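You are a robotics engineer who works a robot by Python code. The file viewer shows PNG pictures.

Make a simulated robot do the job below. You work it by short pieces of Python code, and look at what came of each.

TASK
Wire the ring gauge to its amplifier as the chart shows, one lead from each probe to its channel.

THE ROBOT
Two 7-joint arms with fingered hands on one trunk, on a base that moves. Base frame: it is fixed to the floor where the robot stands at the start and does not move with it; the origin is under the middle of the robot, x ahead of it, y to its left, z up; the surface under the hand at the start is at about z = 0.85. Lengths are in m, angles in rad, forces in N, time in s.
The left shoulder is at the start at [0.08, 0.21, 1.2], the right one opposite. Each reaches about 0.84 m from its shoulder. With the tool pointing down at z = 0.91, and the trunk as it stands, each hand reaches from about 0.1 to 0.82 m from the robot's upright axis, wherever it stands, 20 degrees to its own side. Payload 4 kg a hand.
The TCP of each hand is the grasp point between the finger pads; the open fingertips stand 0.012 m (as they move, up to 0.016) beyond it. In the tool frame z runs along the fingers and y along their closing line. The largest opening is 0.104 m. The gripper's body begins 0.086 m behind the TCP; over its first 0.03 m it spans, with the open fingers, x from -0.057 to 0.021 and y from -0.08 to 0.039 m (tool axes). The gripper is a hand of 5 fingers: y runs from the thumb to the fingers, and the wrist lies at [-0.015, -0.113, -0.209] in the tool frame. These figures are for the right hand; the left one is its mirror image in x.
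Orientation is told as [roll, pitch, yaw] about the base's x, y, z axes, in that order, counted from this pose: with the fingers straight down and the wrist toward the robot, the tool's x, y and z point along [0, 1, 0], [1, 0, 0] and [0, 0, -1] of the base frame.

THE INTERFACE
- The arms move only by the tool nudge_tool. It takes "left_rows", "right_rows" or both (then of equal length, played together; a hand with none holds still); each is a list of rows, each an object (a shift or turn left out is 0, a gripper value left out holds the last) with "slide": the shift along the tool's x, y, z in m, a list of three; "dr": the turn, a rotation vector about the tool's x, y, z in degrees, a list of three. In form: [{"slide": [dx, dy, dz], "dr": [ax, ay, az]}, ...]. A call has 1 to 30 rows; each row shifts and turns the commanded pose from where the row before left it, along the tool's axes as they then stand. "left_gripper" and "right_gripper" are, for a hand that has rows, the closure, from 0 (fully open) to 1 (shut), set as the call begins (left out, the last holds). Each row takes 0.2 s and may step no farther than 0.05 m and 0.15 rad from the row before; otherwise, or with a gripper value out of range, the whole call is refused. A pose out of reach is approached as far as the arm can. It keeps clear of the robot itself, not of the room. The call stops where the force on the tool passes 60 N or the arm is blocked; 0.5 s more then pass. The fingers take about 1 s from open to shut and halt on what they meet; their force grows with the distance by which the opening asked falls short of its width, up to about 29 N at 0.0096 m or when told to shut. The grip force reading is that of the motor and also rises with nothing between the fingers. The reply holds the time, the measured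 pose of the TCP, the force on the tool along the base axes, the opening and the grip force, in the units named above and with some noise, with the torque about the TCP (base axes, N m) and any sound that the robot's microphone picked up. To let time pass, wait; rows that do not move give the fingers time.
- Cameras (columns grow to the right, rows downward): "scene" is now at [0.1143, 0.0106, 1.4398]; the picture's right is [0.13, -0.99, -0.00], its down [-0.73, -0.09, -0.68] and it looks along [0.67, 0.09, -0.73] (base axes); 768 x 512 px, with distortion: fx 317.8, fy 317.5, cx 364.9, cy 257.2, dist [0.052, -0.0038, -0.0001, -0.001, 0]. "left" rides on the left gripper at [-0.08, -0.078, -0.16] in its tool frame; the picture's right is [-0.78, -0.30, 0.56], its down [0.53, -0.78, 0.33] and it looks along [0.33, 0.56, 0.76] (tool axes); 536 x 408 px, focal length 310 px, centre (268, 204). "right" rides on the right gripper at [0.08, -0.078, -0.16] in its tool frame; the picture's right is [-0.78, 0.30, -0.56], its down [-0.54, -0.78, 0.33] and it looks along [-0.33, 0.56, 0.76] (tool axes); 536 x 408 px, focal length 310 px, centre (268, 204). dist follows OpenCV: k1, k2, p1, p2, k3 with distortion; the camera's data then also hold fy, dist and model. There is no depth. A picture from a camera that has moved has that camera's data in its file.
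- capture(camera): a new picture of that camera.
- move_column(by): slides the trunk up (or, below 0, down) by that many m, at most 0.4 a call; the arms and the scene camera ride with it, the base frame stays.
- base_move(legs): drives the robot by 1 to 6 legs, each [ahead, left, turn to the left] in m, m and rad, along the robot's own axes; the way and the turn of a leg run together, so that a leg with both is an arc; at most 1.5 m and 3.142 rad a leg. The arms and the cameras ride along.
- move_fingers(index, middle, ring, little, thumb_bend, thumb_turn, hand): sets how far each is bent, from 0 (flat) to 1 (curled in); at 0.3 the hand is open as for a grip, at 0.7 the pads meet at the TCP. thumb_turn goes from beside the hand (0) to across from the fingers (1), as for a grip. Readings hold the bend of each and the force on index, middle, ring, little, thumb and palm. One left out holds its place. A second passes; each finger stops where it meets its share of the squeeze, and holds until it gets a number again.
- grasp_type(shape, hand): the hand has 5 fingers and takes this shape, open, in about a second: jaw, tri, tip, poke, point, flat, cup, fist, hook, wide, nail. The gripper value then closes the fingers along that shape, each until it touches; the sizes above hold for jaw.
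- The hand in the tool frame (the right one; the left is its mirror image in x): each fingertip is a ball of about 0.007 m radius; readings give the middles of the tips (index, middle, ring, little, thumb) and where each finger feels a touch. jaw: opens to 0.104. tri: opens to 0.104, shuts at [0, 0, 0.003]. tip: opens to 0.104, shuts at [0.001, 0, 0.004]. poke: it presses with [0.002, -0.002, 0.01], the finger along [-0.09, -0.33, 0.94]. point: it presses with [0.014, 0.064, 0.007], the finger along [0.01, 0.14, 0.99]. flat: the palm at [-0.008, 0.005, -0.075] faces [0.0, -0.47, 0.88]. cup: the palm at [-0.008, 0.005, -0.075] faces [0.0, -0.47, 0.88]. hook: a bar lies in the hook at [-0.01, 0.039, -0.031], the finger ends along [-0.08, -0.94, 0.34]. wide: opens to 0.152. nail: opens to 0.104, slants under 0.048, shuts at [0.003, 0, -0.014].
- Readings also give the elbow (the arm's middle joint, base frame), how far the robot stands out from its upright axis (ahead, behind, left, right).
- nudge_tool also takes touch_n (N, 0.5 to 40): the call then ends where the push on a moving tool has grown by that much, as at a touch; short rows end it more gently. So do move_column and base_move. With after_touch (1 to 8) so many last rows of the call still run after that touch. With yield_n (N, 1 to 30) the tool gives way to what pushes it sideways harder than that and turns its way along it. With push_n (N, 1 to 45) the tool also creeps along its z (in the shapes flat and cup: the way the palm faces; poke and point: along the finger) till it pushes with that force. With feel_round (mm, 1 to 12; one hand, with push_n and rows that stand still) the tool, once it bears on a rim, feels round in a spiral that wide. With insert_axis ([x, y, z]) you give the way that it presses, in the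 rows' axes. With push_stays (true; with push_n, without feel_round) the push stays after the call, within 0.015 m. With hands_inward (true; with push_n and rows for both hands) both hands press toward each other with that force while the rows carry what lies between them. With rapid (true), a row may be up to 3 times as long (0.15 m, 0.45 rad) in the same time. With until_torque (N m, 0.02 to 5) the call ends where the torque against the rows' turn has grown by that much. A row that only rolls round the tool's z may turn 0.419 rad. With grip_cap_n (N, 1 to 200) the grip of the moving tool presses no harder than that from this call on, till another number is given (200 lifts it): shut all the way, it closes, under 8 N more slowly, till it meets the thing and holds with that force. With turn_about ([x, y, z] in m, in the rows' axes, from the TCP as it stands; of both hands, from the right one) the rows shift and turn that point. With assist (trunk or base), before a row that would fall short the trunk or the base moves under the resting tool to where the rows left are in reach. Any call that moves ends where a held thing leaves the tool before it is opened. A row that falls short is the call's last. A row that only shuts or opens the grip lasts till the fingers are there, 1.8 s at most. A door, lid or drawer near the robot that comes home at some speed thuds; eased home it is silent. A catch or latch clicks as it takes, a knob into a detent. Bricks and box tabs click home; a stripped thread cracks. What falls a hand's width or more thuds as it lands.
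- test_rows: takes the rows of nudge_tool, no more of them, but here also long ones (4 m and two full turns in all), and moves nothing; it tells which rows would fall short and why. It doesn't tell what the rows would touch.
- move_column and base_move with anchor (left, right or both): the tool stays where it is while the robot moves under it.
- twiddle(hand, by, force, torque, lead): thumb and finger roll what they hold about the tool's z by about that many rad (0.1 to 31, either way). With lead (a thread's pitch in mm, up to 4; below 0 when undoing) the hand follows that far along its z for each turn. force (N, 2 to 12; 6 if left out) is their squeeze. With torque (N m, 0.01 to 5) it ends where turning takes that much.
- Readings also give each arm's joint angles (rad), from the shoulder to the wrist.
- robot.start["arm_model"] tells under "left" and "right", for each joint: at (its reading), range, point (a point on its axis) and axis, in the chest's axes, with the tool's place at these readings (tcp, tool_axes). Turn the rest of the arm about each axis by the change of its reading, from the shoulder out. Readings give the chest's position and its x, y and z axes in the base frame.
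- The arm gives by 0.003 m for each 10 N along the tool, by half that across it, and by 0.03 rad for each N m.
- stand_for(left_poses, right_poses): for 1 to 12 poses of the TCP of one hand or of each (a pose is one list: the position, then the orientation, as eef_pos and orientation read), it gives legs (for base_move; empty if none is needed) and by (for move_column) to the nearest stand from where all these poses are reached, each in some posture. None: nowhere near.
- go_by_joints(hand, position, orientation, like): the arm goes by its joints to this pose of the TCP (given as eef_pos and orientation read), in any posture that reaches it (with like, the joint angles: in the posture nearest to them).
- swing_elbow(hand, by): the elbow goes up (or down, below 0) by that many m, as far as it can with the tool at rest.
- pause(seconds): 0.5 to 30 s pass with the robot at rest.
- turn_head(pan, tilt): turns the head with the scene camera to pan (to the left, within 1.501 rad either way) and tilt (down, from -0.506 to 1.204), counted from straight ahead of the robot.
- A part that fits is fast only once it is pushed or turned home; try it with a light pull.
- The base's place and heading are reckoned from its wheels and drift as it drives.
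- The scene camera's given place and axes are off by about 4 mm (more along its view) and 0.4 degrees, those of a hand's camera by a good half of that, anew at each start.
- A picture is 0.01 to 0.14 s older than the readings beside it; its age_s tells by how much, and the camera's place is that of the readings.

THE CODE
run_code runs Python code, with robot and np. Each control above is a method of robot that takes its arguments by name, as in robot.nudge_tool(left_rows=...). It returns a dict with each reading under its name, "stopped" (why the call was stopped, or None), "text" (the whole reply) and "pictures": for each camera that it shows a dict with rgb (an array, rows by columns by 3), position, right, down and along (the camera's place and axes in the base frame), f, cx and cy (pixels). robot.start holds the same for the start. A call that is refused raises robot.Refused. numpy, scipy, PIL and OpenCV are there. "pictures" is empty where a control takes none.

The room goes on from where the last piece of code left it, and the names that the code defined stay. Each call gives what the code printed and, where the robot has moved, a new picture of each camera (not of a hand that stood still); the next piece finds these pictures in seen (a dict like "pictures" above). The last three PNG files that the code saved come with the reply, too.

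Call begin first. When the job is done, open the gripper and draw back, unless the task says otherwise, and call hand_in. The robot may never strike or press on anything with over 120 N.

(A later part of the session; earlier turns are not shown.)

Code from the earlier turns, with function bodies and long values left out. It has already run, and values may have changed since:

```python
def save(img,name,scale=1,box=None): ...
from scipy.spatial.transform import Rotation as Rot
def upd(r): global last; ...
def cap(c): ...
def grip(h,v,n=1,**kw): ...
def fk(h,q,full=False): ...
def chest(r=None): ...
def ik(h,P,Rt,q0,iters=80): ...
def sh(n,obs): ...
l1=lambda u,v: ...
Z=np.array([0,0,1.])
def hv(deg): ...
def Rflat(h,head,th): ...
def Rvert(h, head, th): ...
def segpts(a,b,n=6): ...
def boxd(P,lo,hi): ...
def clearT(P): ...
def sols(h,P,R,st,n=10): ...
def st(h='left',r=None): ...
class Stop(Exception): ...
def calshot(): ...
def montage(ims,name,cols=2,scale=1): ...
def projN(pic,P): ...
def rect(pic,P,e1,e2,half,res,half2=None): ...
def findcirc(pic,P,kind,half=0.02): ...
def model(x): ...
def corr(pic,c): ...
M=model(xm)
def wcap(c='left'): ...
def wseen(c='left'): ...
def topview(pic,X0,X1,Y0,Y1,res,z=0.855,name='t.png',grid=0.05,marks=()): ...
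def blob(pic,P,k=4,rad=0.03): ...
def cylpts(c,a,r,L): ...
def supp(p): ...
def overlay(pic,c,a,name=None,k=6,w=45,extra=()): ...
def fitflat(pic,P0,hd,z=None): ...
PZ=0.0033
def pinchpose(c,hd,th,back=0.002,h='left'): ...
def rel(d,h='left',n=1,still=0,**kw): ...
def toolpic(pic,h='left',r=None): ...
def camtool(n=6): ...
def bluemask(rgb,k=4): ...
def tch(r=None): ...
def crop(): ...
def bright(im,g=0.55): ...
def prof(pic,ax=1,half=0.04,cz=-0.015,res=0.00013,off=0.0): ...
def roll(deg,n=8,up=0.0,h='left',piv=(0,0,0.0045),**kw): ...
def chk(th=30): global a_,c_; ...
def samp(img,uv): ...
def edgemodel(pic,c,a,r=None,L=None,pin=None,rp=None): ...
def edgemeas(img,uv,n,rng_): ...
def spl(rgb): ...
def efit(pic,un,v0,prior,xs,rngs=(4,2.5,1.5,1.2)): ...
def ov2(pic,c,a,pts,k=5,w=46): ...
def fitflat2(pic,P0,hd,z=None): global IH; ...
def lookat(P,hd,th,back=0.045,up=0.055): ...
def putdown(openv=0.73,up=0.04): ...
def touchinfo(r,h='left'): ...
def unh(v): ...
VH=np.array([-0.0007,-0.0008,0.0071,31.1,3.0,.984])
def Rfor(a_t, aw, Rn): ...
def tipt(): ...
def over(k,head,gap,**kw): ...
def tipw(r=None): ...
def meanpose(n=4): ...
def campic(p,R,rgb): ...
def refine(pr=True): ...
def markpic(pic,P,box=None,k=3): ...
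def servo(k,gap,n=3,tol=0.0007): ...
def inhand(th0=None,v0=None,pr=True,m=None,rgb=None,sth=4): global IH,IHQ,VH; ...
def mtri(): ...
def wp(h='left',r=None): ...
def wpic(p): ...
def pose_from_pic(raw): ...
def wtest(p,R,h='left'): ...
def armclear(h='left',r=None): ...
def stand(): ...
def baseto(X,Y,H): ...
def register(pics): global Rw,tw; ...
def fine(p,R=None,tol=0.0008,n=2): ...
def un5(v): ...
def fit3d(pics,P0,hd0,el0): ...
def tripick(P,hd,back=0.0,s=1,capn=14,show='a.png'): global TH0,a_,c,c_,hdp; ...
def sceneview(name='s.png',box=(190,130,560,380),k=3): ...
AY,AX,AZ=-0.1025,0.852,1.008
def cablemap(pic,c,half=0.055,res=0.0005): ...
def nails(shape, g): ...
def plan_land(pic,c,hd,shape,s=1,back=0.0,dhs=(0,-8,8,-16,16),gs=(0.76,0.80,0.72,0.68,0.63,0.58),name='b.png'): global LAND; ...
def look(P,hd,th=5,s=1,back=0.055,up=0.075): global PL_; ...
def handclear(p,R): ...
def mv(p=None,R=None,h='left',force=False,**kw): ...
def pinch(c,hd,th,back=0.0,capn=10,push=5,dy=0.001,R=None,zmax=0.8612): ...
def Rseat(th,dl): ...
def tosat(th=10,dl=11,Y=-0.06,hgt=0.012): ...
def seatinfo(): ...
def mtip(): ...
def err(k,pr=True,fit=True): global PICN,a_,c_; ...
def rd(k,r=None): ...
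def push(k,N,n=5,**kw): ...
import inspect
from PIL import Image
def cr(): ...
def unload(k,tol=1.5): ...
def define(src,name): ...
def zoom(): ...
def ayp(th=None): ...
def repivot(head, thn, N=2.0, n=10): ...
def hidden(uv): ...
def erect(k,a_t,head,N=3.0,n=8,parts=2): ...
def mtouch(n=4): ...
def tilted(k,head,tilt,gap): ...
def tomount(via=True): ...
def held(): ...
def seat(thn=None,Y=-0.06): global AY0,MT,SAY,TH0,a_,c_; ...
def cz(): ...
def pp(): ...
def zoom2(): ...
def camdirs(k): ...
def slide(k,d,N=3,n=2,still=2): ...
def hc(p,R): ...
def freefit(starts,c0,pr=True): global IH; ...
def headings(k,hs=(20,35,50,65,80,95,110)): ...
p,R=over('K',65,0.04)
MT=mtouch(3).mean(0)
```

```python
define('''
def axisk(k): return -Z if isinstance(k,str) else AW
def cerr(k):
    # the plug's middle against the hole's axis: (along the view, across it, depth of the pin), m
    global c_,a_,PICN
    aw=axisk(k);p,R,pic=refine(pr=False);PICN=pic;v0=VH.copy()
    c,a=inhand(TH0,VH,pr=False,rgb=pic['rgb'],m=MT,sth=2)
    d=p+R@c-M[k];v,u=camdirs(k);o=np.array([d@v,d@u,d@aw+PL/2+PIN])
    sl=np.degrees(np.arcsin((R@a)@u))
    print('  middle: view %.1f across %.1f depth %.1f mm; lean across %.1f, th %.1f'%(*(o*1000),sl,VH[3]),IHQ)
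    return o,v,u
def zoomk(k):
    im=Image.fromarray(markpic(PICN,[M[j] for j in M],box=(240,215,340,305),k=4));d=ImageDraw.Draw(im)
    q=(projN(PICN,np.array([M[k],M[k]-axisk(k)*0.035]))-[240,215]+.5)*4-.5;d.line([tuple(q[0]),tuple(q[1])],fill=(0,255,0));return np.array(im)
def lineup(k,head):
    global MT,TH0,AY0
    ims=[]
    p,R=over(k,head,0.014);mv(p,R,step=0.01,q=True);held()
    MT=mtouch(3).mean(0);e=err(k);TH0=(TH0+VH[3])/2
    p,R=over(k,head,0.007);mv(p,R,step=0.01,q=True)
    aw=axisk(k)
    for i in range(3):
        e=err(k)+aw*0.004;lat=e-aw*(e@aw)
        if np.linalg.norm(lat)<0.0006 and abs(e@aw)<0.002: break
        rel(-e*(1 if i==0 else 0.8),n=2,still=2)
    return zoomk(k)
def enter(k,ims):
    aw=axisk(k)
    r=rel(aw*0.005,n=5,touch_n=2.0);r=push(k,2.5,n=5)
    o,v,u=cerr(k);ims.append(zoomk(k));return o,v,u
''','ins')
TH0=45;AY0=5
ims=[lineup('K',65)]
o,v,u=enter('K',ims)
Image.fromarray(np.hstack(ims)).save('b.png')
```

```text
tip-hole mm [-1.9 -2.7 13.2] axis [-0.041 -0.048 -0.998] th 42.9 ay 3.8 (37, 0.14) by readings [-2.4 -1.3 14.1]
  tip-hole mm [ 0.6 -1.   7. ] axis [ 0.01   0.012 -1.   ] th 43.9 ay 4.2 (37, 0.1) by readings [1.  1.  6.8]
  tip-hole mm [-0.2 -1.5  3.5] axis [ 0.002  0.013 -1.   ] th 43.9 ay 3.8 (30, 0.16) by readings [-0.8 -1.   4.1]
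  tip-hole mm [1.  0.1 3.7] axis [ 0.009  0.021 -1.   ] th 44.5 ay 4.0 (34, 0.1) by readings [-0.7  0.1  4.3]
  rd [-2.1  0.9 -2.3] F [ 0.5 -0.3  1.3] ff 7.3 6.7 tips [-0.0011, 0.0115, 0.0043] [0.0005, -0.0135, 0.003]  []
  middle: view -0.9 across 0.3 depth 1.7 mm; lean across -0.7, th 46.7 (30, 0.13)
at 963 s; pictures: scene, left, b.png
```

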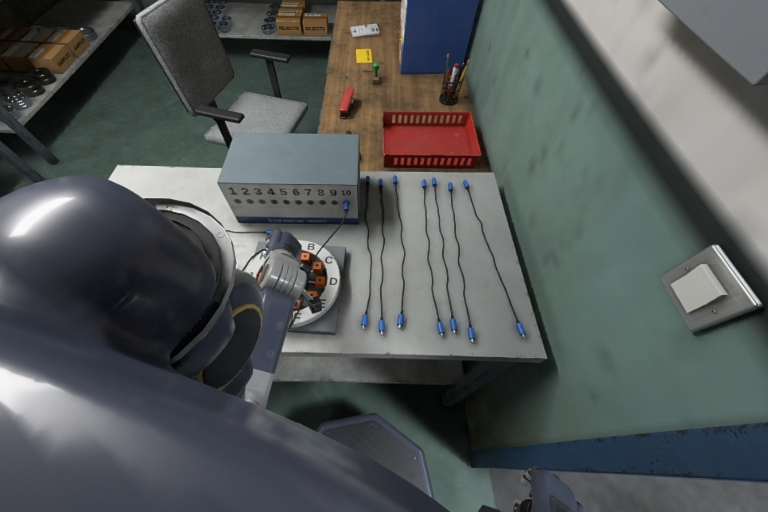

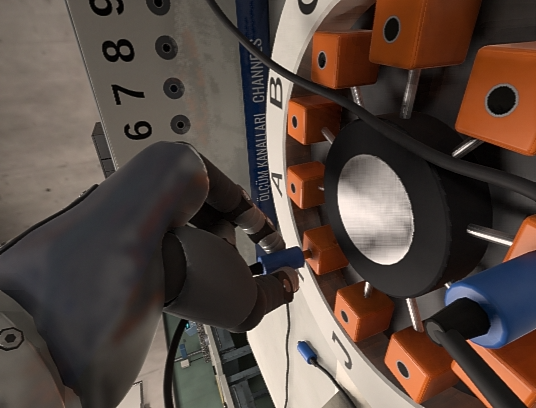

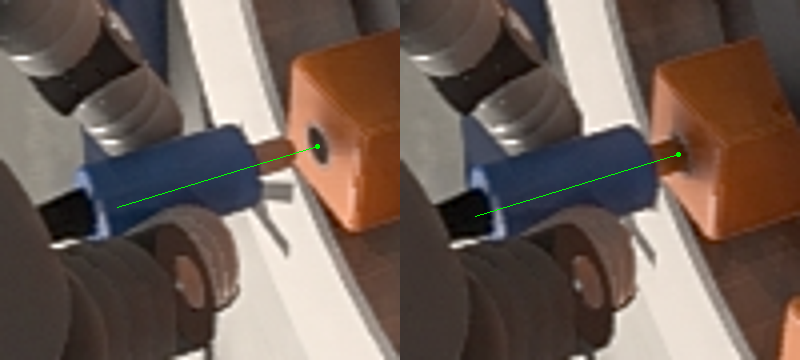

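```python
define('''
def sink(k,ims,n=4):
    for i in range(n):
        r=push(k,5,n=5,grip_cap_n=9);o,v,u=cerr(k)
        if o[2]>0.0046 or 'heard' in r: break
        d=-np.clip(o[0],-.0015,.0015)*v*0.7-np.clip(o[1],-.002,.002)*u
        if np.linalg.norm(d)>0.0004: slide(k,d,N=4,n=2,still=1)
    ims.append(zoomk(k));return o
def home(k,ims):
    for N,cp in ((9,15),(12,20),(15,22),(17,24)):
        r=push(k,N,n=6,grip_cap_n=cp)
        if 'heard' in r: break
    ok='snap' in str(r.get('heard'))
    ims.append(cv2.resize(bright(cap('left')['rgb'][215:305,240:340],0.75),(400,360),interpolation=cv2.INTER_CUBIC))
    return ok
''','ins2')
ims=[];o=sink('K',ims)
if o[2]>0.004: print(home('K',ims))
Image.fromarray(np.hstack(ims)).save('b.png')
```

```text
rd [-1.1 -0.2 -3.5] F [ 0.6 -0.5  3.5] ff 9.2 8.2 tips [-0.0011, 0.0097, 0.0038] [-0.0012, -0.0137, 0.0023]  []
  middle: view -0.9 across 0.1 depth 2.8 mm; lean across -0.3, th 46.6 (31, 0.18)
  rd [-0.8  0.3 -3.6] F [ 0.7 -0.9  4. ] ff 8.9 8.1 tips [-0.0011, 0.0097, 0.0038] [-0.0012, -0.0137, 0.0023]  []
  rd [-1.1  0.3 -4. ] F [ 0.5 -0.5  4.2] ff 9.1 8.1 tips [-0.0011, 0.0097, 0.0038] [-0.0012, -0.0137, 0.0023]  []
  middle: view -1.1 across -0.2 depth 3.2 mm; lean across 0.6, th 45.3 (29, 0.12)
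  rd [ 0.   2.  -4.8] F [ 0.7 -0.7  3.6] ff 9.0 8.2 tips [-0.0011, 0.0097, 0.0038] [-0.0012, -0.0137, 0.0023]  []
  rd [ 0.1  1.5 -5.1] F [ 0.3 -0.5  4.8] ff 8.3 8.1 tips [-0.0011, 0.0097, 0.0038] [0.0005, -0.0142, 0.0025]  []
  middle: view -1.0 across 0.1 depth 3.2 mm; lean across -0.1, th 44.8 (29, 0.12)
  rd [ 0.1  2.2 -4.9] F [-0.6 -1.   4.5] ff 8.2 8.1 tips [-0.0011, 0.0097, 0.0038] [-0.0017, -0.0142, 0.0032]  []
  rd [ 0.   1.6 -3.6] F [-0.1 -0.3  4.9] ff 8.5 8.0 tips [-0.0011, 0.0097, 0.0038] [-0.0017, -0.0142, 0.0032]  []
  middle: view -0.5 across -0.4 depth 3.4 mm; lean across 1.1, th 43.4 (29, 0.16)
  rd [-0.   1.9 -3.5] F [-0.3 -0.1  3.7] ff 8.4 8.3 tips [-0.0011, 0.0097, 0.0038] [-0.0017, -0.0142, 0.0032]  []
at 972 s; pictures: scene, b.png
```

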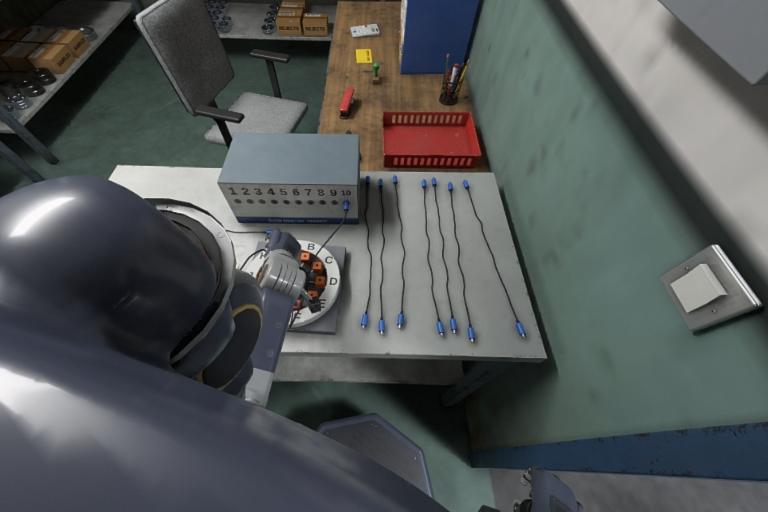

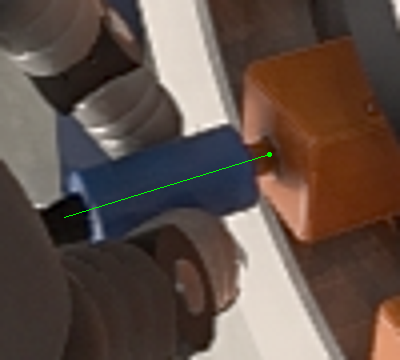

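```python
ims=[];ok=home('K',ims);print(ok)
Image.fromarray(np.hstack(ims)).save('b.png')
```

```text
rd [ 1.   3.2 -6.4] F [-0.2 -0.6  6.6] ff 13.6 13.7 tips [-0.0011, 0.0097, 0.0038] [0.0006, -0.013, 0.003]  []
  rd [  0.5   1.3 -10.9] F [-0.4 -0.8  8.8] ff 18.3 18.9 tips [-0.0011, 0.0097, 0.0038] [-0.0009, -0.011, 0.0027]  [('heard', 'snap')]
     ['heard: snap']
True
at 975 s; pictures: scene, left, b.png
```

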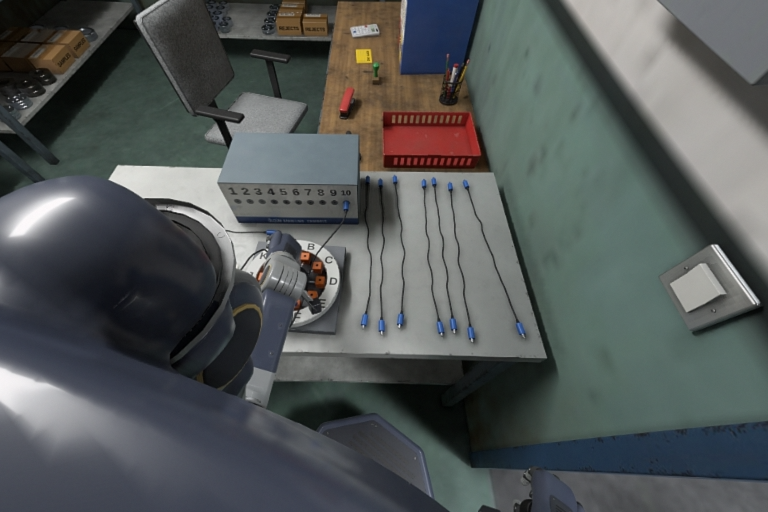

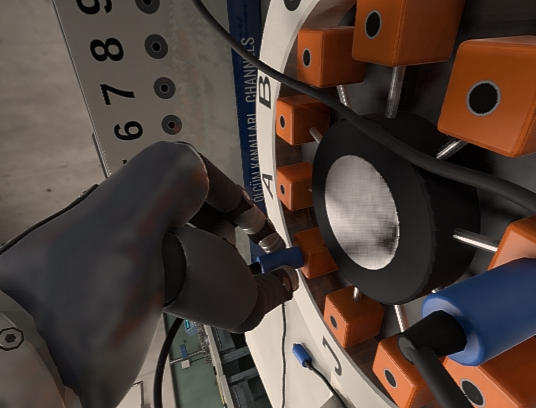

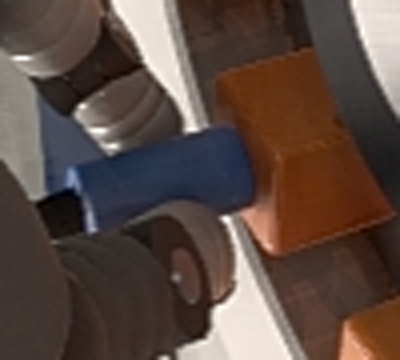

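```python
define('''
def letgo(k,openv=0.78):
    USED.add(k);unload(k);grip('left',openv,n=3);R=wp()[1]
    if isinstance(k,str):
        rel(-R[:,2]*0.03+Z*0.004,n=3);rel([0,0,0.07],n=3)
    else:
        rel(-R[:,2]*0.035,n=3);rel([-0.02,0,0.04],n=3)
    tch()
''','letgo')
letgo('K')
mv([0.72,0.10,1.04],Rflat('left',-85,-5),q=True)
mv([0.73,0.17,1.02],Rflat('left',-10,12),q=True)
p_,R_,pic=refine();PL_=pic
c,hd=fitflat2(pic,[0.775,0.275],-10)
topview(pic,0.62,0.92,0.02,0.42,0.0005,name='t.png')
```

```text
rd [ 0.2  3.3 -9. ] F [-0.5  0.3  1.5] ff 17.3 19.0 tips [-0.0011, 0.0097, 0.0038] [-0.0017, -0.0125, 0.002]  []
  t 980.4 gap 0.024 ff [0.1, 0.1, 0.1, 0.0, 0.1, 0.0] touch [] tips [0.0, 0.018, 0.0038] [0.0005, -0.0198, 0.0035] F [-0.2  0.4  0.2]
refine [3, 4] [-0.0003 -0.0001 -0.0002 -0.      0.0003 -0.0002] res 0.04
flat [0.7614 0.3171 0.8568] hd 16.4 (49, 0.1)
at 988 s; pictures: scene, left, t.png
```

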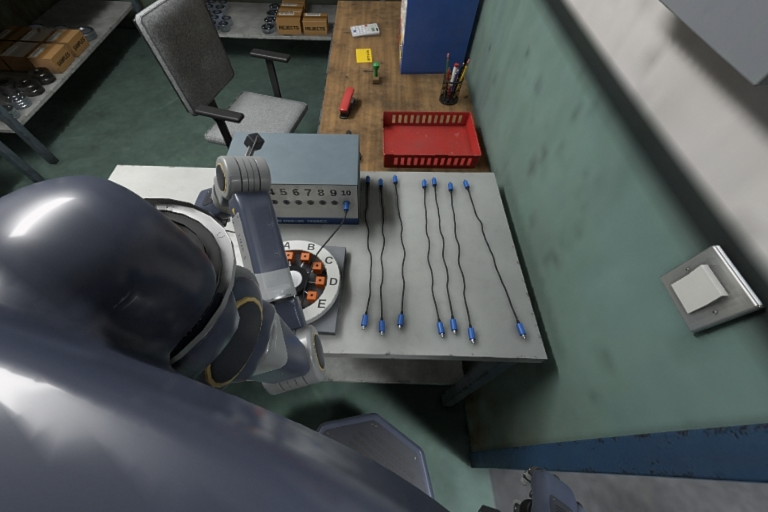

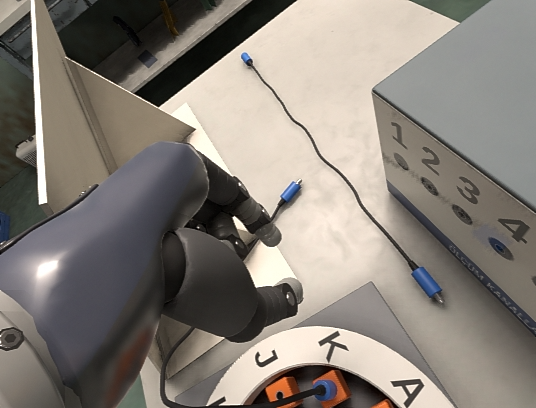

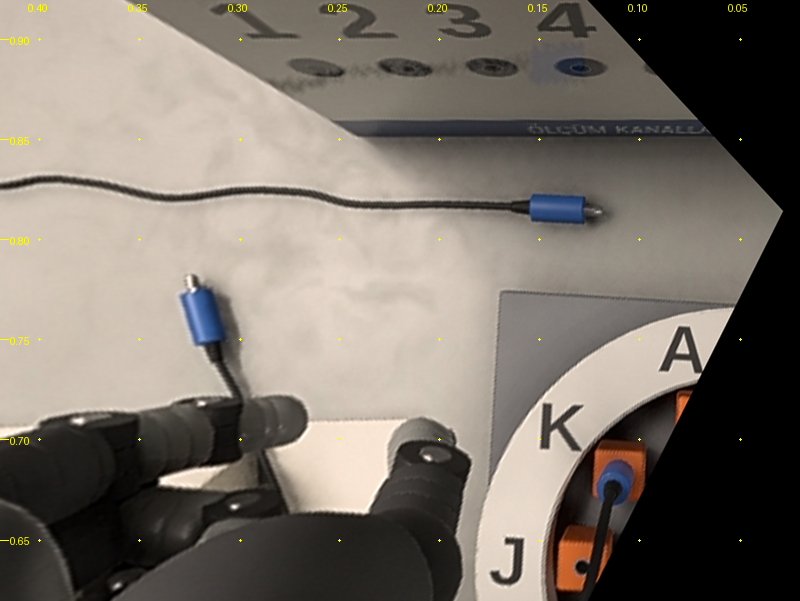

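```python
s_=stand()
for h in (16,8,0,25):
  for th in (0,6):
    p,R=pinchpose(c,h,th);so=sols('left',p,R,s_,8)
    print(h,th,[o for o in handclear(p,R) if o[1]!='table'][:2],[(round(float(x[0]),2),np.round(x[1],1),round(float(x[2]),3),x[3],np.round(x[4],2)) for x in so[:1]])
st()
```

```text
16 0 [(-0.0034, 'amp', 'cam'), (0.0685, 'chart', 'wrist')] [(0.05, array([ 1.3,  1.3, -2.5,  0.8,  1.4, -1.1,  2.3]), 0.058, 'chart', array([0.58, 0.21, 1.29]))]
16 6 [(0.003, 'amp', 'cam'), (0.05, 'chart', 'wrist')] [(0.02, array([ 1.3,  1.3, -2.5,  0.9, -1.8,  1. , -0.7]), 0.053, 'chart', array([0.57, 0.22, 1.3 ]))]
8 0 [(-0.0059, 'amp', 'cam'), (0.0537, 'chart', 'wrist')] [(0.1, array([ 0.9,  0.6,  0.2,  0.9, -0.8, -1.2,  1.4]), 0.067, 'chart', array([0.5 , 0.06, 1.09]))]
8 6 [(0.0053, 'amp', 'cam'), (0.0354, 'chart', 'wrist')] [(0.08, array([ 0.7,  0.6,  0.7,  1. , -1. , -1.1,  1.3]), 0.063, 'chart', array([0.5 , 0.01, 1.09]))]
0 0 [(-0.0047, 'amp', 'cam'), (0.0393, 'chart', 'wrist')] [(-0.03, array([ 1.3,  0.5, -0.4,  0.9, -0.4, -1.3,  1.4]), 0.045, 'chart', array([0.46, 0.11, 1.09]))]
0 6 [(0.0115, 'amp', 'cam'), (0.021, 'chart', 'wrist')] [(0.1, array([ 0.5,  1. ,  1.9,  1. , -1.7, -0.5,  0.9]), 0.067, 'chart', array([ 0.61, -0.04,  1.2 ]))]
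25 0 [(0.0072, 'amp', 'cam'), (0.0851, 'chart', 'wrist')] [(0.18, array([ 0.7,  0.8,  1. ,  0.6, -1.4, -1.2,  1.6]), 0.08, 'amp', array([0.57, 0.02, 1.15]))]
25 6 [(0.008, 'amp', 'cam'), (0.0672, 'chart', 'wrist')] [(0.08, array([ 1. ,  0.6,  0. ,  0.8,  2.5,  1.4, -1.4]), 0.063, 'chart', array([0.5 , 0.08, 1.1 ]))]
l t 987.9 stop None p [0.7295 0.1704 1.0172] z [ 0.2  -0.03 -0.98] F [ 0.6 -0.3 -0.2] gap 0.024 gf 0.0 clr (0.179, 'chart') el [ 0.41 -0.01  1.06] q [ 0.32  0.25  0.54  1.86 -0.62 -1.57  1.03]
at 988 s; pictures: none, as the robot has not moved
```

```python
r=upd(robot.swing_elbow(hand='left',by=0.10));st()
R=Rflat('left',19,9);p=c-R[:,2]*PZ
print([o for o in handclear(p,R) if o[1]!='table'][:2])
mv([0.755,0.24,0.96],R,chunk=2,minclr=0.075)
mv([p[0]-0.005,0.29,0.92],R,chunk=1,minclr=0.07)
```

```text
l t 990.0 stop None p [0.7296 0.1701 1.0176] z [ 0.2  -0.03 -0.98] F [-0.3 -0.2  0.1] gap 0.024 gf 0.2 clr (0.179, 'chart') el [ 0.49 -0.17  1.16] q [-0.29  0.87  1.61  1.86 -1.03 -1.07  0.55]
[(0.0072, 'amp', 'cam'), (0.0492, 'chart', 'wrist')]
l t 992.9 stop None p [0.7542 0.241  0.9609] z [ 0.15  0.06 -0.99] F [-0.7 -0.   0.6] gap 0.024 gf 0.1 clr (0.133, 'chart') el [ 0.56 -0.12  1.17] q [ 0.09  0.93  1.5   1.37 -1.46 -1.08  1.24]
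l t 995.5 stop None p [0.7562 0.2917 0.9217] z [ 0.15  0.05 -0.99] F [-0.1  0.6 -0.9] gap 0.024 gf 0.0 clr (0.093, 'chart') el [ 0.58 -0.08  1.16] q [ 0.29  0.9   1.48  1.2  -1.45 -0.98  1.25]
at 996 s; pictures: scene, left
```

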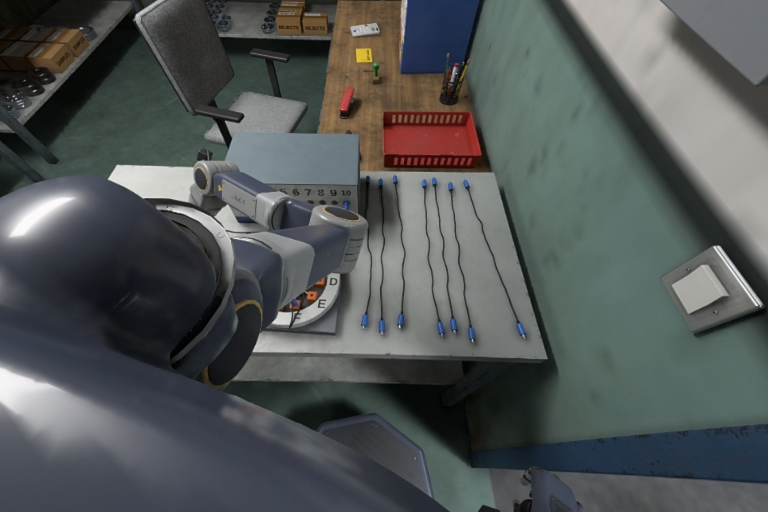

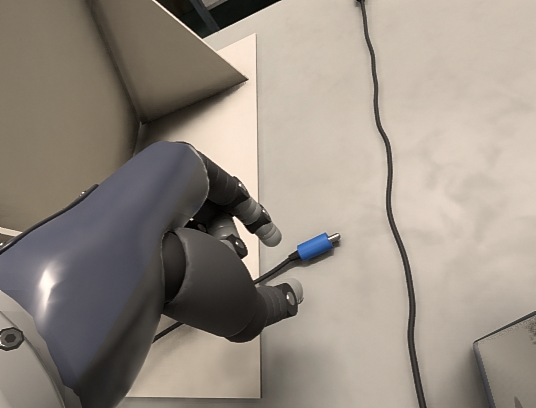

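```python
PL_=wcap();c,hd=fitflat2(PL_,c,hd)
topview(PL_,0.58,0.88,0.17,0.52,0.0005,name='t.png')
```

```text
flat [0.7613 0.3172 0.8568] hd 16.5 (51, 0.11)
at 996 s; pictures: t.png
```

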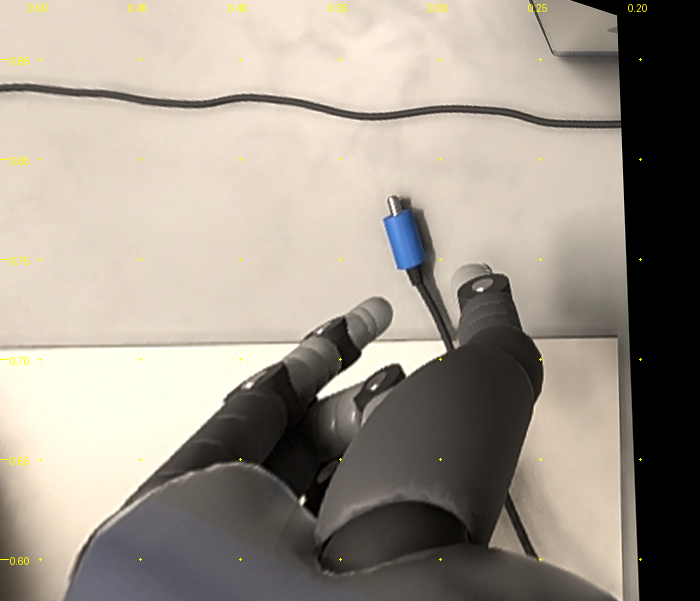

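```python
R=Rflat('left',18,9)
p=c-hv(hd)*0.002-R[:,2]*PZ
mv(p+[0,0,0.03],R,chunk=1,minclr=0.07)
pinch(c,hd,9,back=0.002,capn=8,R=R)
r=rel([0,0,.014],n=4,still=1);touchinfo(r);held();st()
TH0=9;AY0=-0.8;SAY=2
MT=mtouch(2).mean(0)
c_,a_=inhand(9,np.r_[MT+[-0.002,0,0.002],9,0,1],m=MT+[0,0,0.0015]);save(IH,'b.png')
mv([0.765,0.27,0.93],step=0.015,chunk=2,minclr=0.07);held()
```

```text
l t 996.8 stop None p [0.7591 0.3174 0.889 ] z [ 0.15  0.05 -0.99] F [ 0.4 -0.6 -0.3] gap 0.024 gf 0.1 clr (0.079, 'chart') el [ 0.58 -0.04  1.15] q [ 0.41  0.86  1.44  1.05 -1.47 -0.91  1.31]
l t 997.4 stop None p [0.7582 0.3178 0.8865] z [ 0.16  0.04 -0.99] F [-0.6 -0.7  0.7] gap 0.024 gf 0.1 clr (0.075, 'chart') el [ 0.58 -0.04  1.15] q [ 0.42  0.86  1.44  1.04 -1.45 -0.9   1.29]
Traceback (most recent call last):
  File "code153", line 4, in <module>
    pinch(c,hd,9,back=0.002,capn=8,R=R)
    ~~~~~^^^^^^^^^^^^^^^^^^^^^^^^^^^^^^
  File "code74", line 31, in pinch
    mv(p+[0,0,.025],R,q=True);mv(p+[0,0,.010],R,q=True);fine(p+[0,0,.010],R)
    ~~^^^^^^^^^^^^^^^^^^^^^^^
  File "code74", line 25, in mv
    return mv0(p,R,h=h,**kw)
  File "code13", line 39, in mv
    if c<minclr and c<c0-0.002: st(h);raise Stop('clearance')
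                                      ^^^^^^^^^^^^^^^^^^^^^^^
Stop: clearance
at 997 s; pictures: scene, left
```

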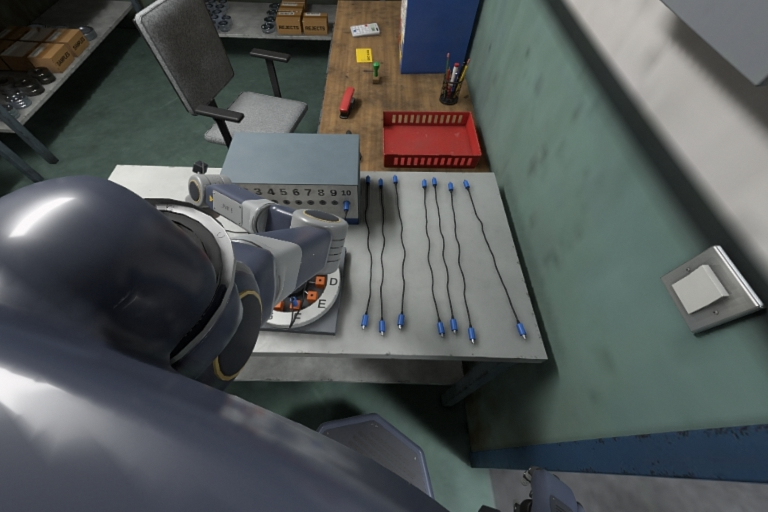

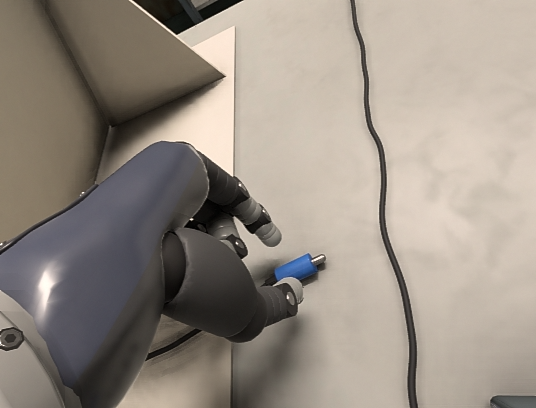

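```python
r=upd(robot.swing_elbow(hand='left',by=0.04));st()
MINC=0.085
define(inspect.getsource(mv).replace("    return mv0(","    kw.setdefault('minclr',MINC)\n    return mv0("),'mv')
MINC=0.066
pinch(c,hd,9,back=0.002,capn=8,R=R)
r=rel([0,0,.014],n=4,still=1);touchinfo(r);held();st()
TH0=9;AY0=-0.8;SAY=2
MT=mtouch(2).mean(0)
c_,a_=inhand(9,np.r_[MT+[-0.002,0,0.002],9,0,1],m=MT+[0,0,0.0015]);save(IH,'b.png')
mv([0.765,0.26,0.93],step=0.015,chunk=2);held()
MINC=0.085
```

```text
l t 998.3 stop None p [0.7582 0.3186 0.8859] z [ 0.16  0.04 -0.99] F [ 0.4 -0.2 -0.4] gap 0.024 gf 0.1 clr (0.078, 'chart') el [ 0.61 -0.05  1.19] q [ 0.42  1.02  1.72  1.05 -1.73 -0.74  1.29]
  pp [0.7592 0.3197 0.8579] F [ 0.8 -0.4  4.4] ff [1.1, 0.0, 0.1, 0.0, 4.3, 0.1] touch [(0, [0.0051, 0.0185, 0.0109]), (4, [0.0054, -0.0213, 0.0108])] 
  off [0.0017 0.0001 0.    ]
  pp [0.7601 0.3178 0.8566] F [ 1.  -0.1  5.3] ff [4.4, 0.1, 0.0, 0.0, 7.7, 0.1] touch [(0, [-0.0006, 0.0061, 0.003]), (4, [0.0019, -0.0101, 0.0055])] 
  pp [0.7609 0.3179 0.87  ] F [-0.1  0.1  0.1] ff [1.1, 0.0, 0.0, 0.0, 1.1, 0.0] touch [(0, [-0.0019, 0.0062, 0.0045]), (4, [0.0004, -0.0069, 0.003])] 
l t 1006.8 stop None p [0.7604 0.3177 0.8733] z [ 0.15  0.04 -0.99] F [-0.1  0.1  0.1] gap 0.0171 gf 3.8 clr (0.082, 'chart') el [ 0.61 -0.04  1.19] q [ 0.45  0.99  1.7   0.99 -1.74 -0.74  1.34]
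inhand c [ 0.0002 -0.0015  0.007 ] th -0.3 ay -0.3 k 0.999 ahead -0.0007 lat [-0.     -0.0009  0.0012] (39, 0.08) tip [-0.022  -0.0016  0.0069]
l t 1010.5 stop None p [0.7661 0.2608 0.9289] z [ 0.15  0.05 -0.99] F [-0.4 -0.1 -0.1] gap 0.0117 gf 3.4 clr (0.118, 'chart') el [ 0.6  -0.11  1.21] q [ 0.21  1.08  1.73  1.23 -1.73 -0.84  1.29]
at 1011 s; pictures: scene, left, b.png
```

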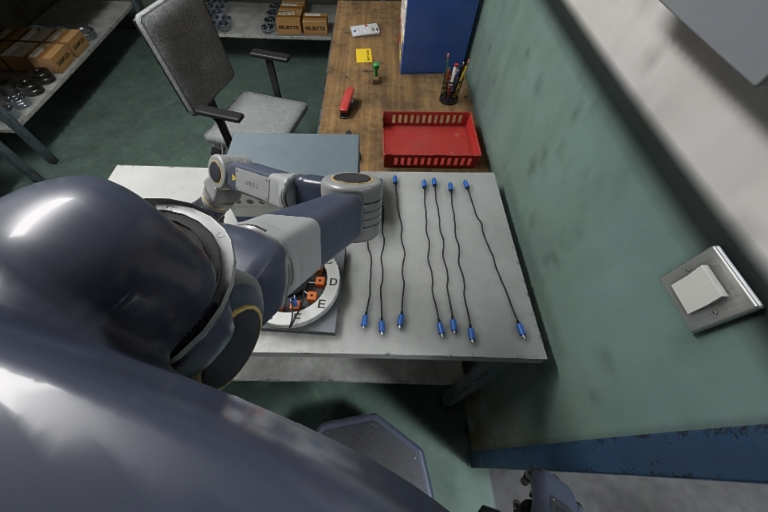

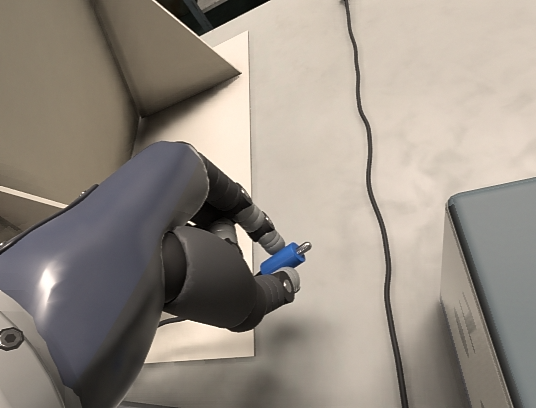

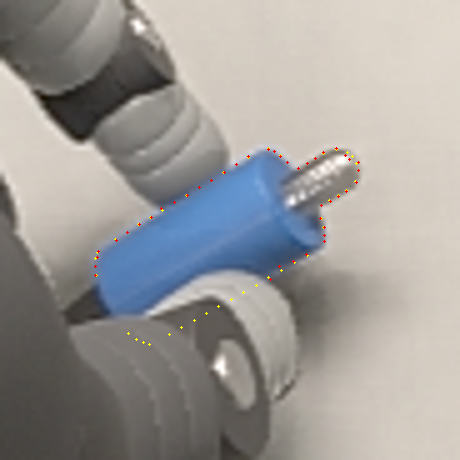

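```python
tch()
mv([0.77,0.17,1.0],Rflat('left',-10,9),step=0.02,q=True);held()
r=upd(robot.swing_elbow(hand='left',by=-0.10))
mv([0.79,0.10,1.045],Rflat('left',-80,9),step=0.02,q=True);held();tch()
c_,a_=inhand(0.1,VH,m=c_);i0=IH
p,R=tosat(12,10,0.07,hgt=0.022);mv(p,R,step=0.02,q=True)
p,R=tosat(12,10,0.07,hgt=0.009);mv(p,R,q=True);fine(p,R);held();st()
r=rel([0,0,-.014],n=10,touch_n=1.2,grip_cap_n=3);touchinfo(r)
ims=[i0]
for i in range(2):
    R=wp()[1];Rm=R@Rot.from_rotvec([0,-np.radians(5),0]).as_matrix()
    r=upd(robot.nudge_tool(left_rows=roll(10,4,piv=(0,0,0.005)),push_n=2,insert_axis=(Rm.T@-Z).tolist()));touchinfo(r);held()
    TH0=22+10*i;c_,a_=inhand(TH0,VH,m=mtip()+[0,0,0.001],sth=4);ims.append(IH);print(wp()[1]@a_)
montage(ims,'b.png',3)
```

```text
t 1010.5 gap 0.0117 ff [2.3, 0.1, 0.0, 0.0, 2.3, 0.0] touch [(0, [-0.0015, 0.0063, 0.0037]), (4, [-0.0014, -0.007, 0.0034])] tips [-0.0012, 0.011, 0.004] [-0.0009, -0.013, 0.0035] F [-0.4 -0.1 -0.1]
  t 1019.3 gap 0.0132 ff [3.0, 0.0, 0.0, 0.0, 2.8, 0.0] touch [(0, [-0.001, 0.0065, 0.0044]), (4, [-0.0016, -0.007, 0.0029])] tips [-0.001, 0.011, 0.0032] [0.0003, -0.0135, 0.0018] F [ 0.4  0.1 -0.3]
inhand c [ 0.0002 -0.0012  0.0081] th -6.0 ay -0.5 k 0.999 ahead -0.0002 lat [-0.0001  0.0003  0.0011] (37, 0.09) tip [-0.0219 -0.0014  0.0058]
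l t 1023.3 stop None p [0.856  0.0713 1.0312] z [ 0.18 -0.21 -0.96] F [-0.3  1.   0. ] gap 0.0132 gf 3.5 clr (0.135, 'chart') el [ 0.54 -0.11  1.15] q [ 0.08  0.84  1.36  1.58 -0.05 -1.37 -0.87]
  pp [0.8556 0.072  1.0208] F [-0.9  0.6  0.9] ff [2.1, 0.0, 0.0, 0.1, 1.9, 0.0] touch [(0, [-0.0002, 0.0062, 0.006]), (4, [-0.0007, -0.0072, 0.0041])] stopped in row 8 (left hand): the force on the tool changed by as much as was asked; the c
  pp [0.8557 0.0717 1.0195] F [ 0.  -0.7  1.5] ff [2.3, 0.0, 0.0, 0.0, 2.4, 0.0] touch [(0, [-0.0007, 0.0061, 0.0051]), (4, [-0.0001, -0.007, 0.0042])] 
inhand c [-0.0007 -0.0027  0.0056] th 23.1 ay -2.6 k 0.999 ahead 0.0004 lat [ 0.0009 -0.0025  0.0018] (36, 0.17) tip [-0.0211 -0.0037  0.0143]
[-0.0347 -0.9991 -0.0254]
  pp [0.8558 0.0717 1.0201] F [0.4 0.2 1.1] ff [1.8, 0.0, 0.0, 0.1, 1.8, 0.0] touch [(0, [-0.0008, 0.0059, 0.0054]), (4, [-0.0008, -0.0076, 0.005])] 
inhand c [-0.0005 -0.0026  0.0064] th 32.0 ay -0.3 k 0.999 ahead -0.0003 lat [ 0.0011 -0.0022  0.0018] (34, 0.12) tip [-0.0193 -0.0027  0.0182]
[-0.0032 -1.      0.0027]
at 1028 s; pictures: scene, left, b.png
```

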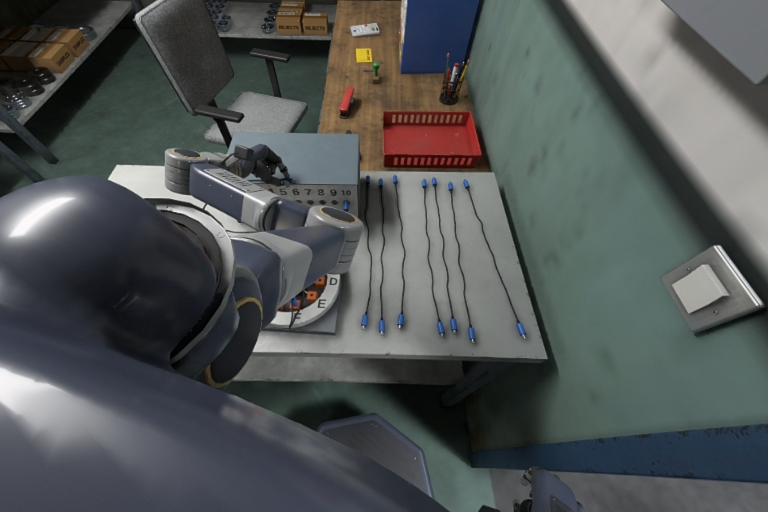

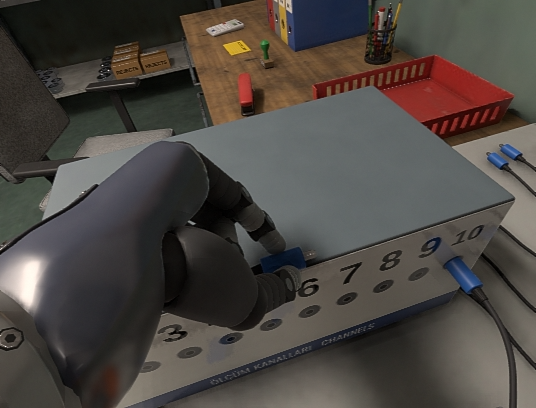

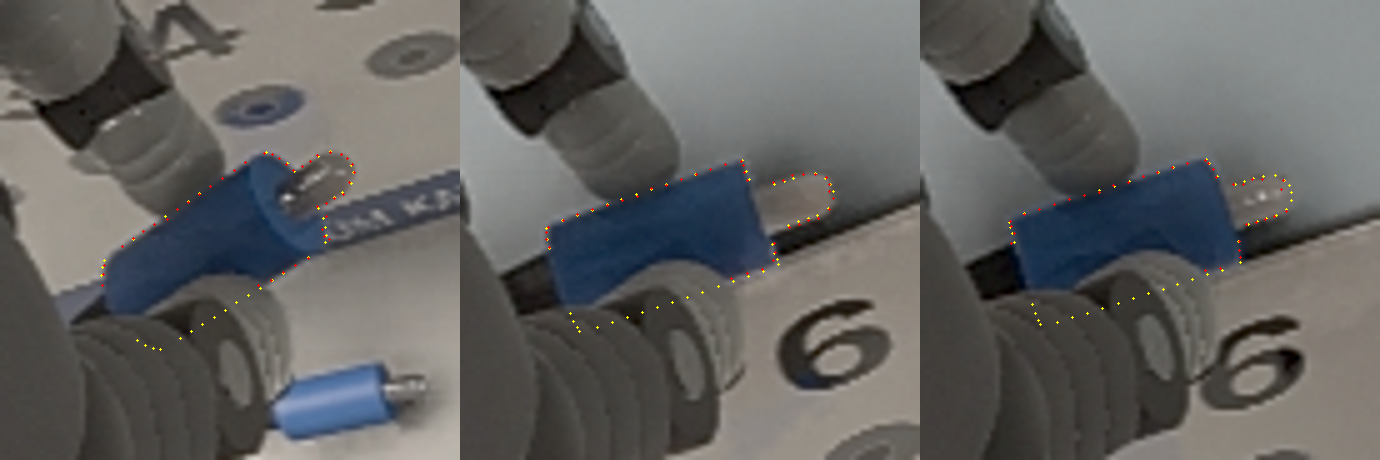

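```python
define('''
def pressin(th,zt=1.0168):
    global c_,a_,MT,TH0,AY0,SAY
    ax=(wp()[1].T@-Z).tolist()
    for N in (5,6.5,8,8,9):
        r=upd(robot.nudge_tool(left_rows=[{}]*4,push_n=N,insert_axis=ax,grip_cap_n=4));touchinfo(r);held()
        f=r['left_finger forces']
        if pp()[2]<zt or f[0]-f[4]>3: break
    r=rel([0,0,.022],n=8,still=1,grip_cap_n=7);tch();held()
    MT=mtouch(5).mean(0);print('MT',MT,mtip())
    TH0=th;AY0=-1;SAY=2.5;c_,a_=inhand(th,VH,m=MT,sth=3);AY0=VH[4];SAY=1.5
''','pressin')
print(wp()[0]+wp()[1]@c_)
R=wp()[1];dx=AX+0.0045-(wp()[0]+R@c_)[0]
rows=roll(4,2,piv=(0,0,0.005))+[{'slide':(R.T@[dx,0,0]).tolist()}]
r=upd(robot.nudge_tool(left_rows=rows,push_n=1.5,insert_axis=(R.T@-Z).tolist()));touchinfo(r)
pressin(36);save(IH,'b.png')
```

```text
[0.8537 0.0696 1.0173]
  pp [0.8581 0.0726 1.0208] F [-0.8 -0.2  1.2] ff [1.9, 0.0, 0.1, 0.1, 2.4, 0.0] touch [(0, [-0.0022, 0.0062, 0.0045]), (4, [0.0, -0.0064, 0.0055])] 
  pp [0.8583 0.0728 1.0203] F [-0.6  0.4  3.3] ff [4.5, 0.0, 0.0, 0.1, 4.1, 0.0] touch [(0, [0.0005, 0.006, 0.0053]), (4, [0.0001, -0.0074, 0.0052])] 
  pp [0.8599 0.0732 1.0196] F [-0.4 -0.1  5.8] ff [4.8, 0.1, 0.0, 0.0, 4.3, 0.0] touch [(0, [-0.0005, 0.0057, 0.0047]), (4, [0.0001, -0.0062, 0.0052])] 
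  pp [0.8589 0.0718 1.0189] F [0.  0.  6.9] ff [5.5, 0.1, 0.0, 0.0, 4.0, 0.0] touch [(0, [0.0004, 0.007, 0.0034]), (4, [0.0003, -0.0074, 0.0035])] 
  pp [0.8588 0.0709 1.0166] F [ 1.  -0.5  6.4] ff [7.2, 0.0, 0.0, 0.0, 3.3, 0.0] touch [(0, [0.0004, 0.0086, 0.0057]), (4, [-0.0004, -0.0066, 0.0031])] 
  t 1035.8 gap 0.0116 ff [2.5, 0.1, 0.0, 0.0, 2.7, 0.0] touch [(0, [0.0001, 0.0068, 0.0045]), (4, [0.0005, -0.0084, 0.0028])] tips [-0.0017, 0.0119, 0.0037] [0.0017, -0.0144, 0.0034] F [ 0.1 -0.5 -0.1]
MT [-0.0005 -0.0011  0.0034] [-0.0015 -0.0008  0.0038]
inhand c [-0.0012 -0.001   0.0059] th 35.7 ay 1.7 k 0.998 ahead 0.0021 lat [ 0.0009 -0.      0.0013] (41, 0.21) tip [-0.0193 -0.0004  0.0189]
at 1037 s; pictures: scene, left, b.png
```

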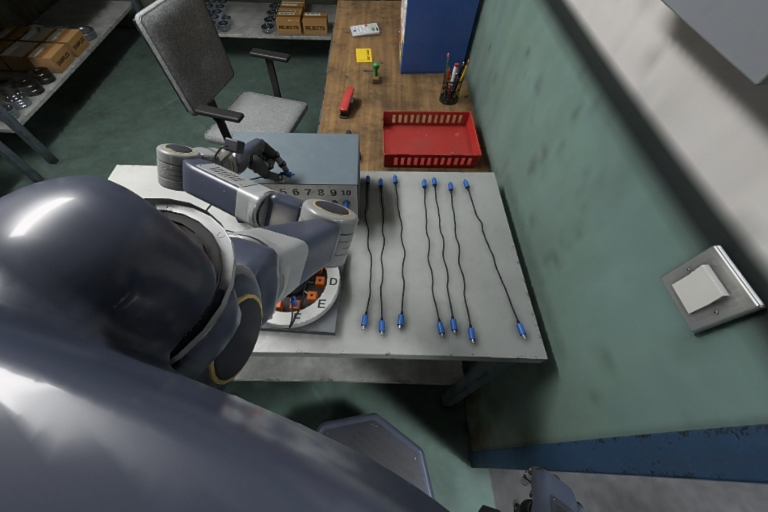

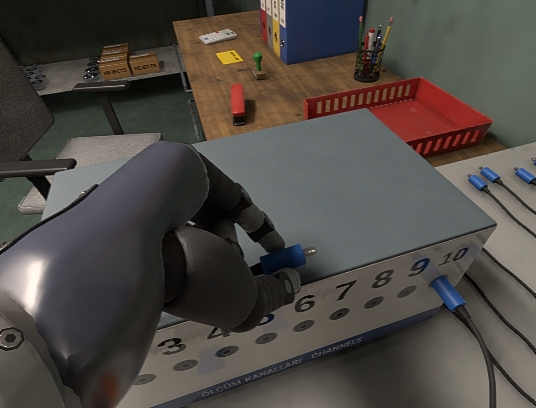

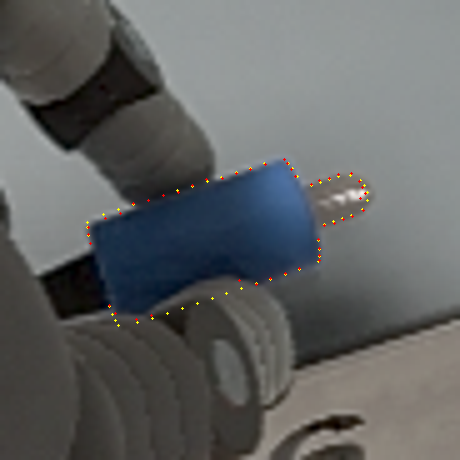

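```python
MODE='s'
mv([0.80,0.08,1.05],step=0.02,q=True)
mv([0.77,0.085,1.01],Rflat('left',-40,30),step=0.02,q=True);held()
p,R=over(5,0,0.035);mv(p,R,step=0.02);held()
p_,R_,pic=refine();e=err(5)
i0=bright(PICN['rgb'],0.7)
ims=[lineup(5,0)]
Image.fromarray(np.hstack([i0[:360],ims[0]])).save('b.png');sceneview()
```

```text
l t 1039.3 stop None p [0.7993 0.0781 1.0526] z [ 0.15 -0.59 -0.8 ] F [ 0.5 -0.7 -0.8] gap 0.01 gf 3.1 clr (0.08, 'chart') el [ 0.57 -0.07  1.15] q [ 0.3   0.86  1.48  1.58  0.16 -1.82 -0.88]
Traceback (most recent call last):
  File "code157", line 2, in <module>
    mv([0.80,0.08,1.05],step=0.02,q=True)
    ~~^^^^^^^^^^^^^^^^^^^^^^^^^^^^^^^^^^^
  File "code13", line 39, in mv
    if c<minclr and c<c0-0.002: st(h);raise Stop('clearance')
                                      ^^^^^^^^^^^^^^^^^^^^^^^
Stop: clearance
at 1039 s; pictures: scene, left
```

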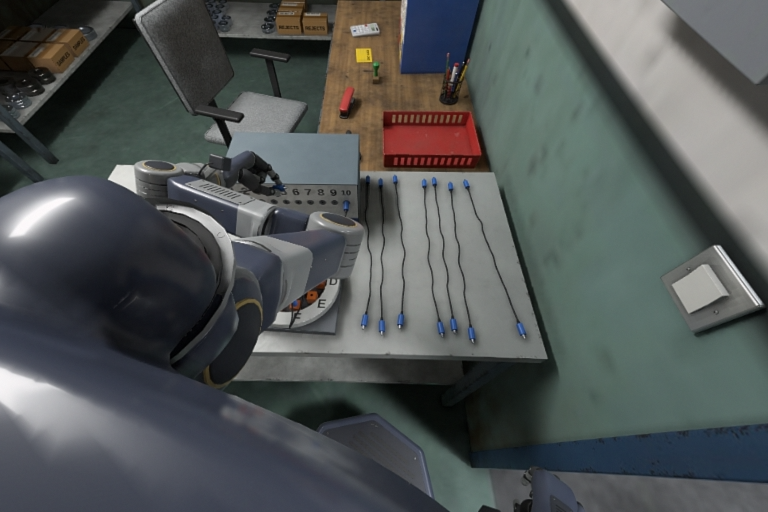

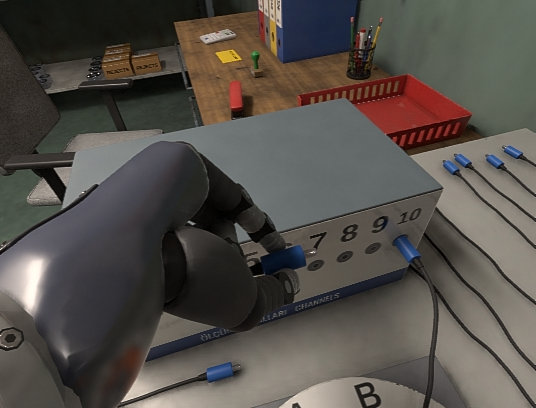

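```python
mv([0.80,0.04,1.05],Rflat('left',-55,32),step=0.02,q=True);held()
mv([0.78,0.07,1.01],Rflat('left',-10,34),step=0.02,q=True);held()
r=upd(robot.swing_elbow(hand='left',by=-0.06))
p,R=over(5,0,0.035);mv(p,R,step=0.02);held()
p_,R_,pic=refine();e=err(5)
i0=bright(PICN['rgb'],0.7)
ims=[lineup(5,0)]
Image.fromarray(np.hstack([i0[:360],ims[0]])).save('b.png')
```

```text
l t 1048.9 stop None p [0.7927 0.0886 0.9501] z [ 0.58 -0.02 -0.81] F [ 0.2  0.3 -0.1] gap 0.0121 gf 3.1 clr (0.219, 'amp') el [ 0.5  -0.24  1.25] q [-0.4   1.2   2.18  1.64 -1.04 -0.18  0.81]
refine ['A', 1, 2, 3, 4, 5, 6, 7] [-0.0014  0.0014 -0.0013  0.0003 -0.0002 -0.0039] res 0.14
  tip-hole mm [-34.6   1.7   1.4] axis [ 1.    -0.016  0.021] th 34.7 ay 1.4 (32, 0.15) by readings [-32.9   0.9   2.6]
  tip-hole mm [-16.    0.1   1.4] axis [ 0.999 -0.023  0.031] th 32.9 ay 0.5 (31, 0.28) by readings [-14.9  -0.6   1.2]
  tip-hole mm [-8.2  0.6 -2.8] axis [ 0.999  0.01  -0.052] th 35.7 ay 1.3 (31, 0.27) by readings [-6.8  1.  -2.7]
  tip-hole mm [-5.5 -0.1  1.7] axis [ 1.    -0.004  0.015] th 31.7 ay 0.6 (30, 0.24) by readings [-4.4 -0.5  1.5]
  tip-hole mm [-4.4 -0.5  1.6] axis [ 0.996 -0.019  0.087] th 27.6 ay -0.3 (34, 0.13) by readings [-3.7 -1.1  1.8]
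at 1055 s; pictures: scene, left, b.png
```

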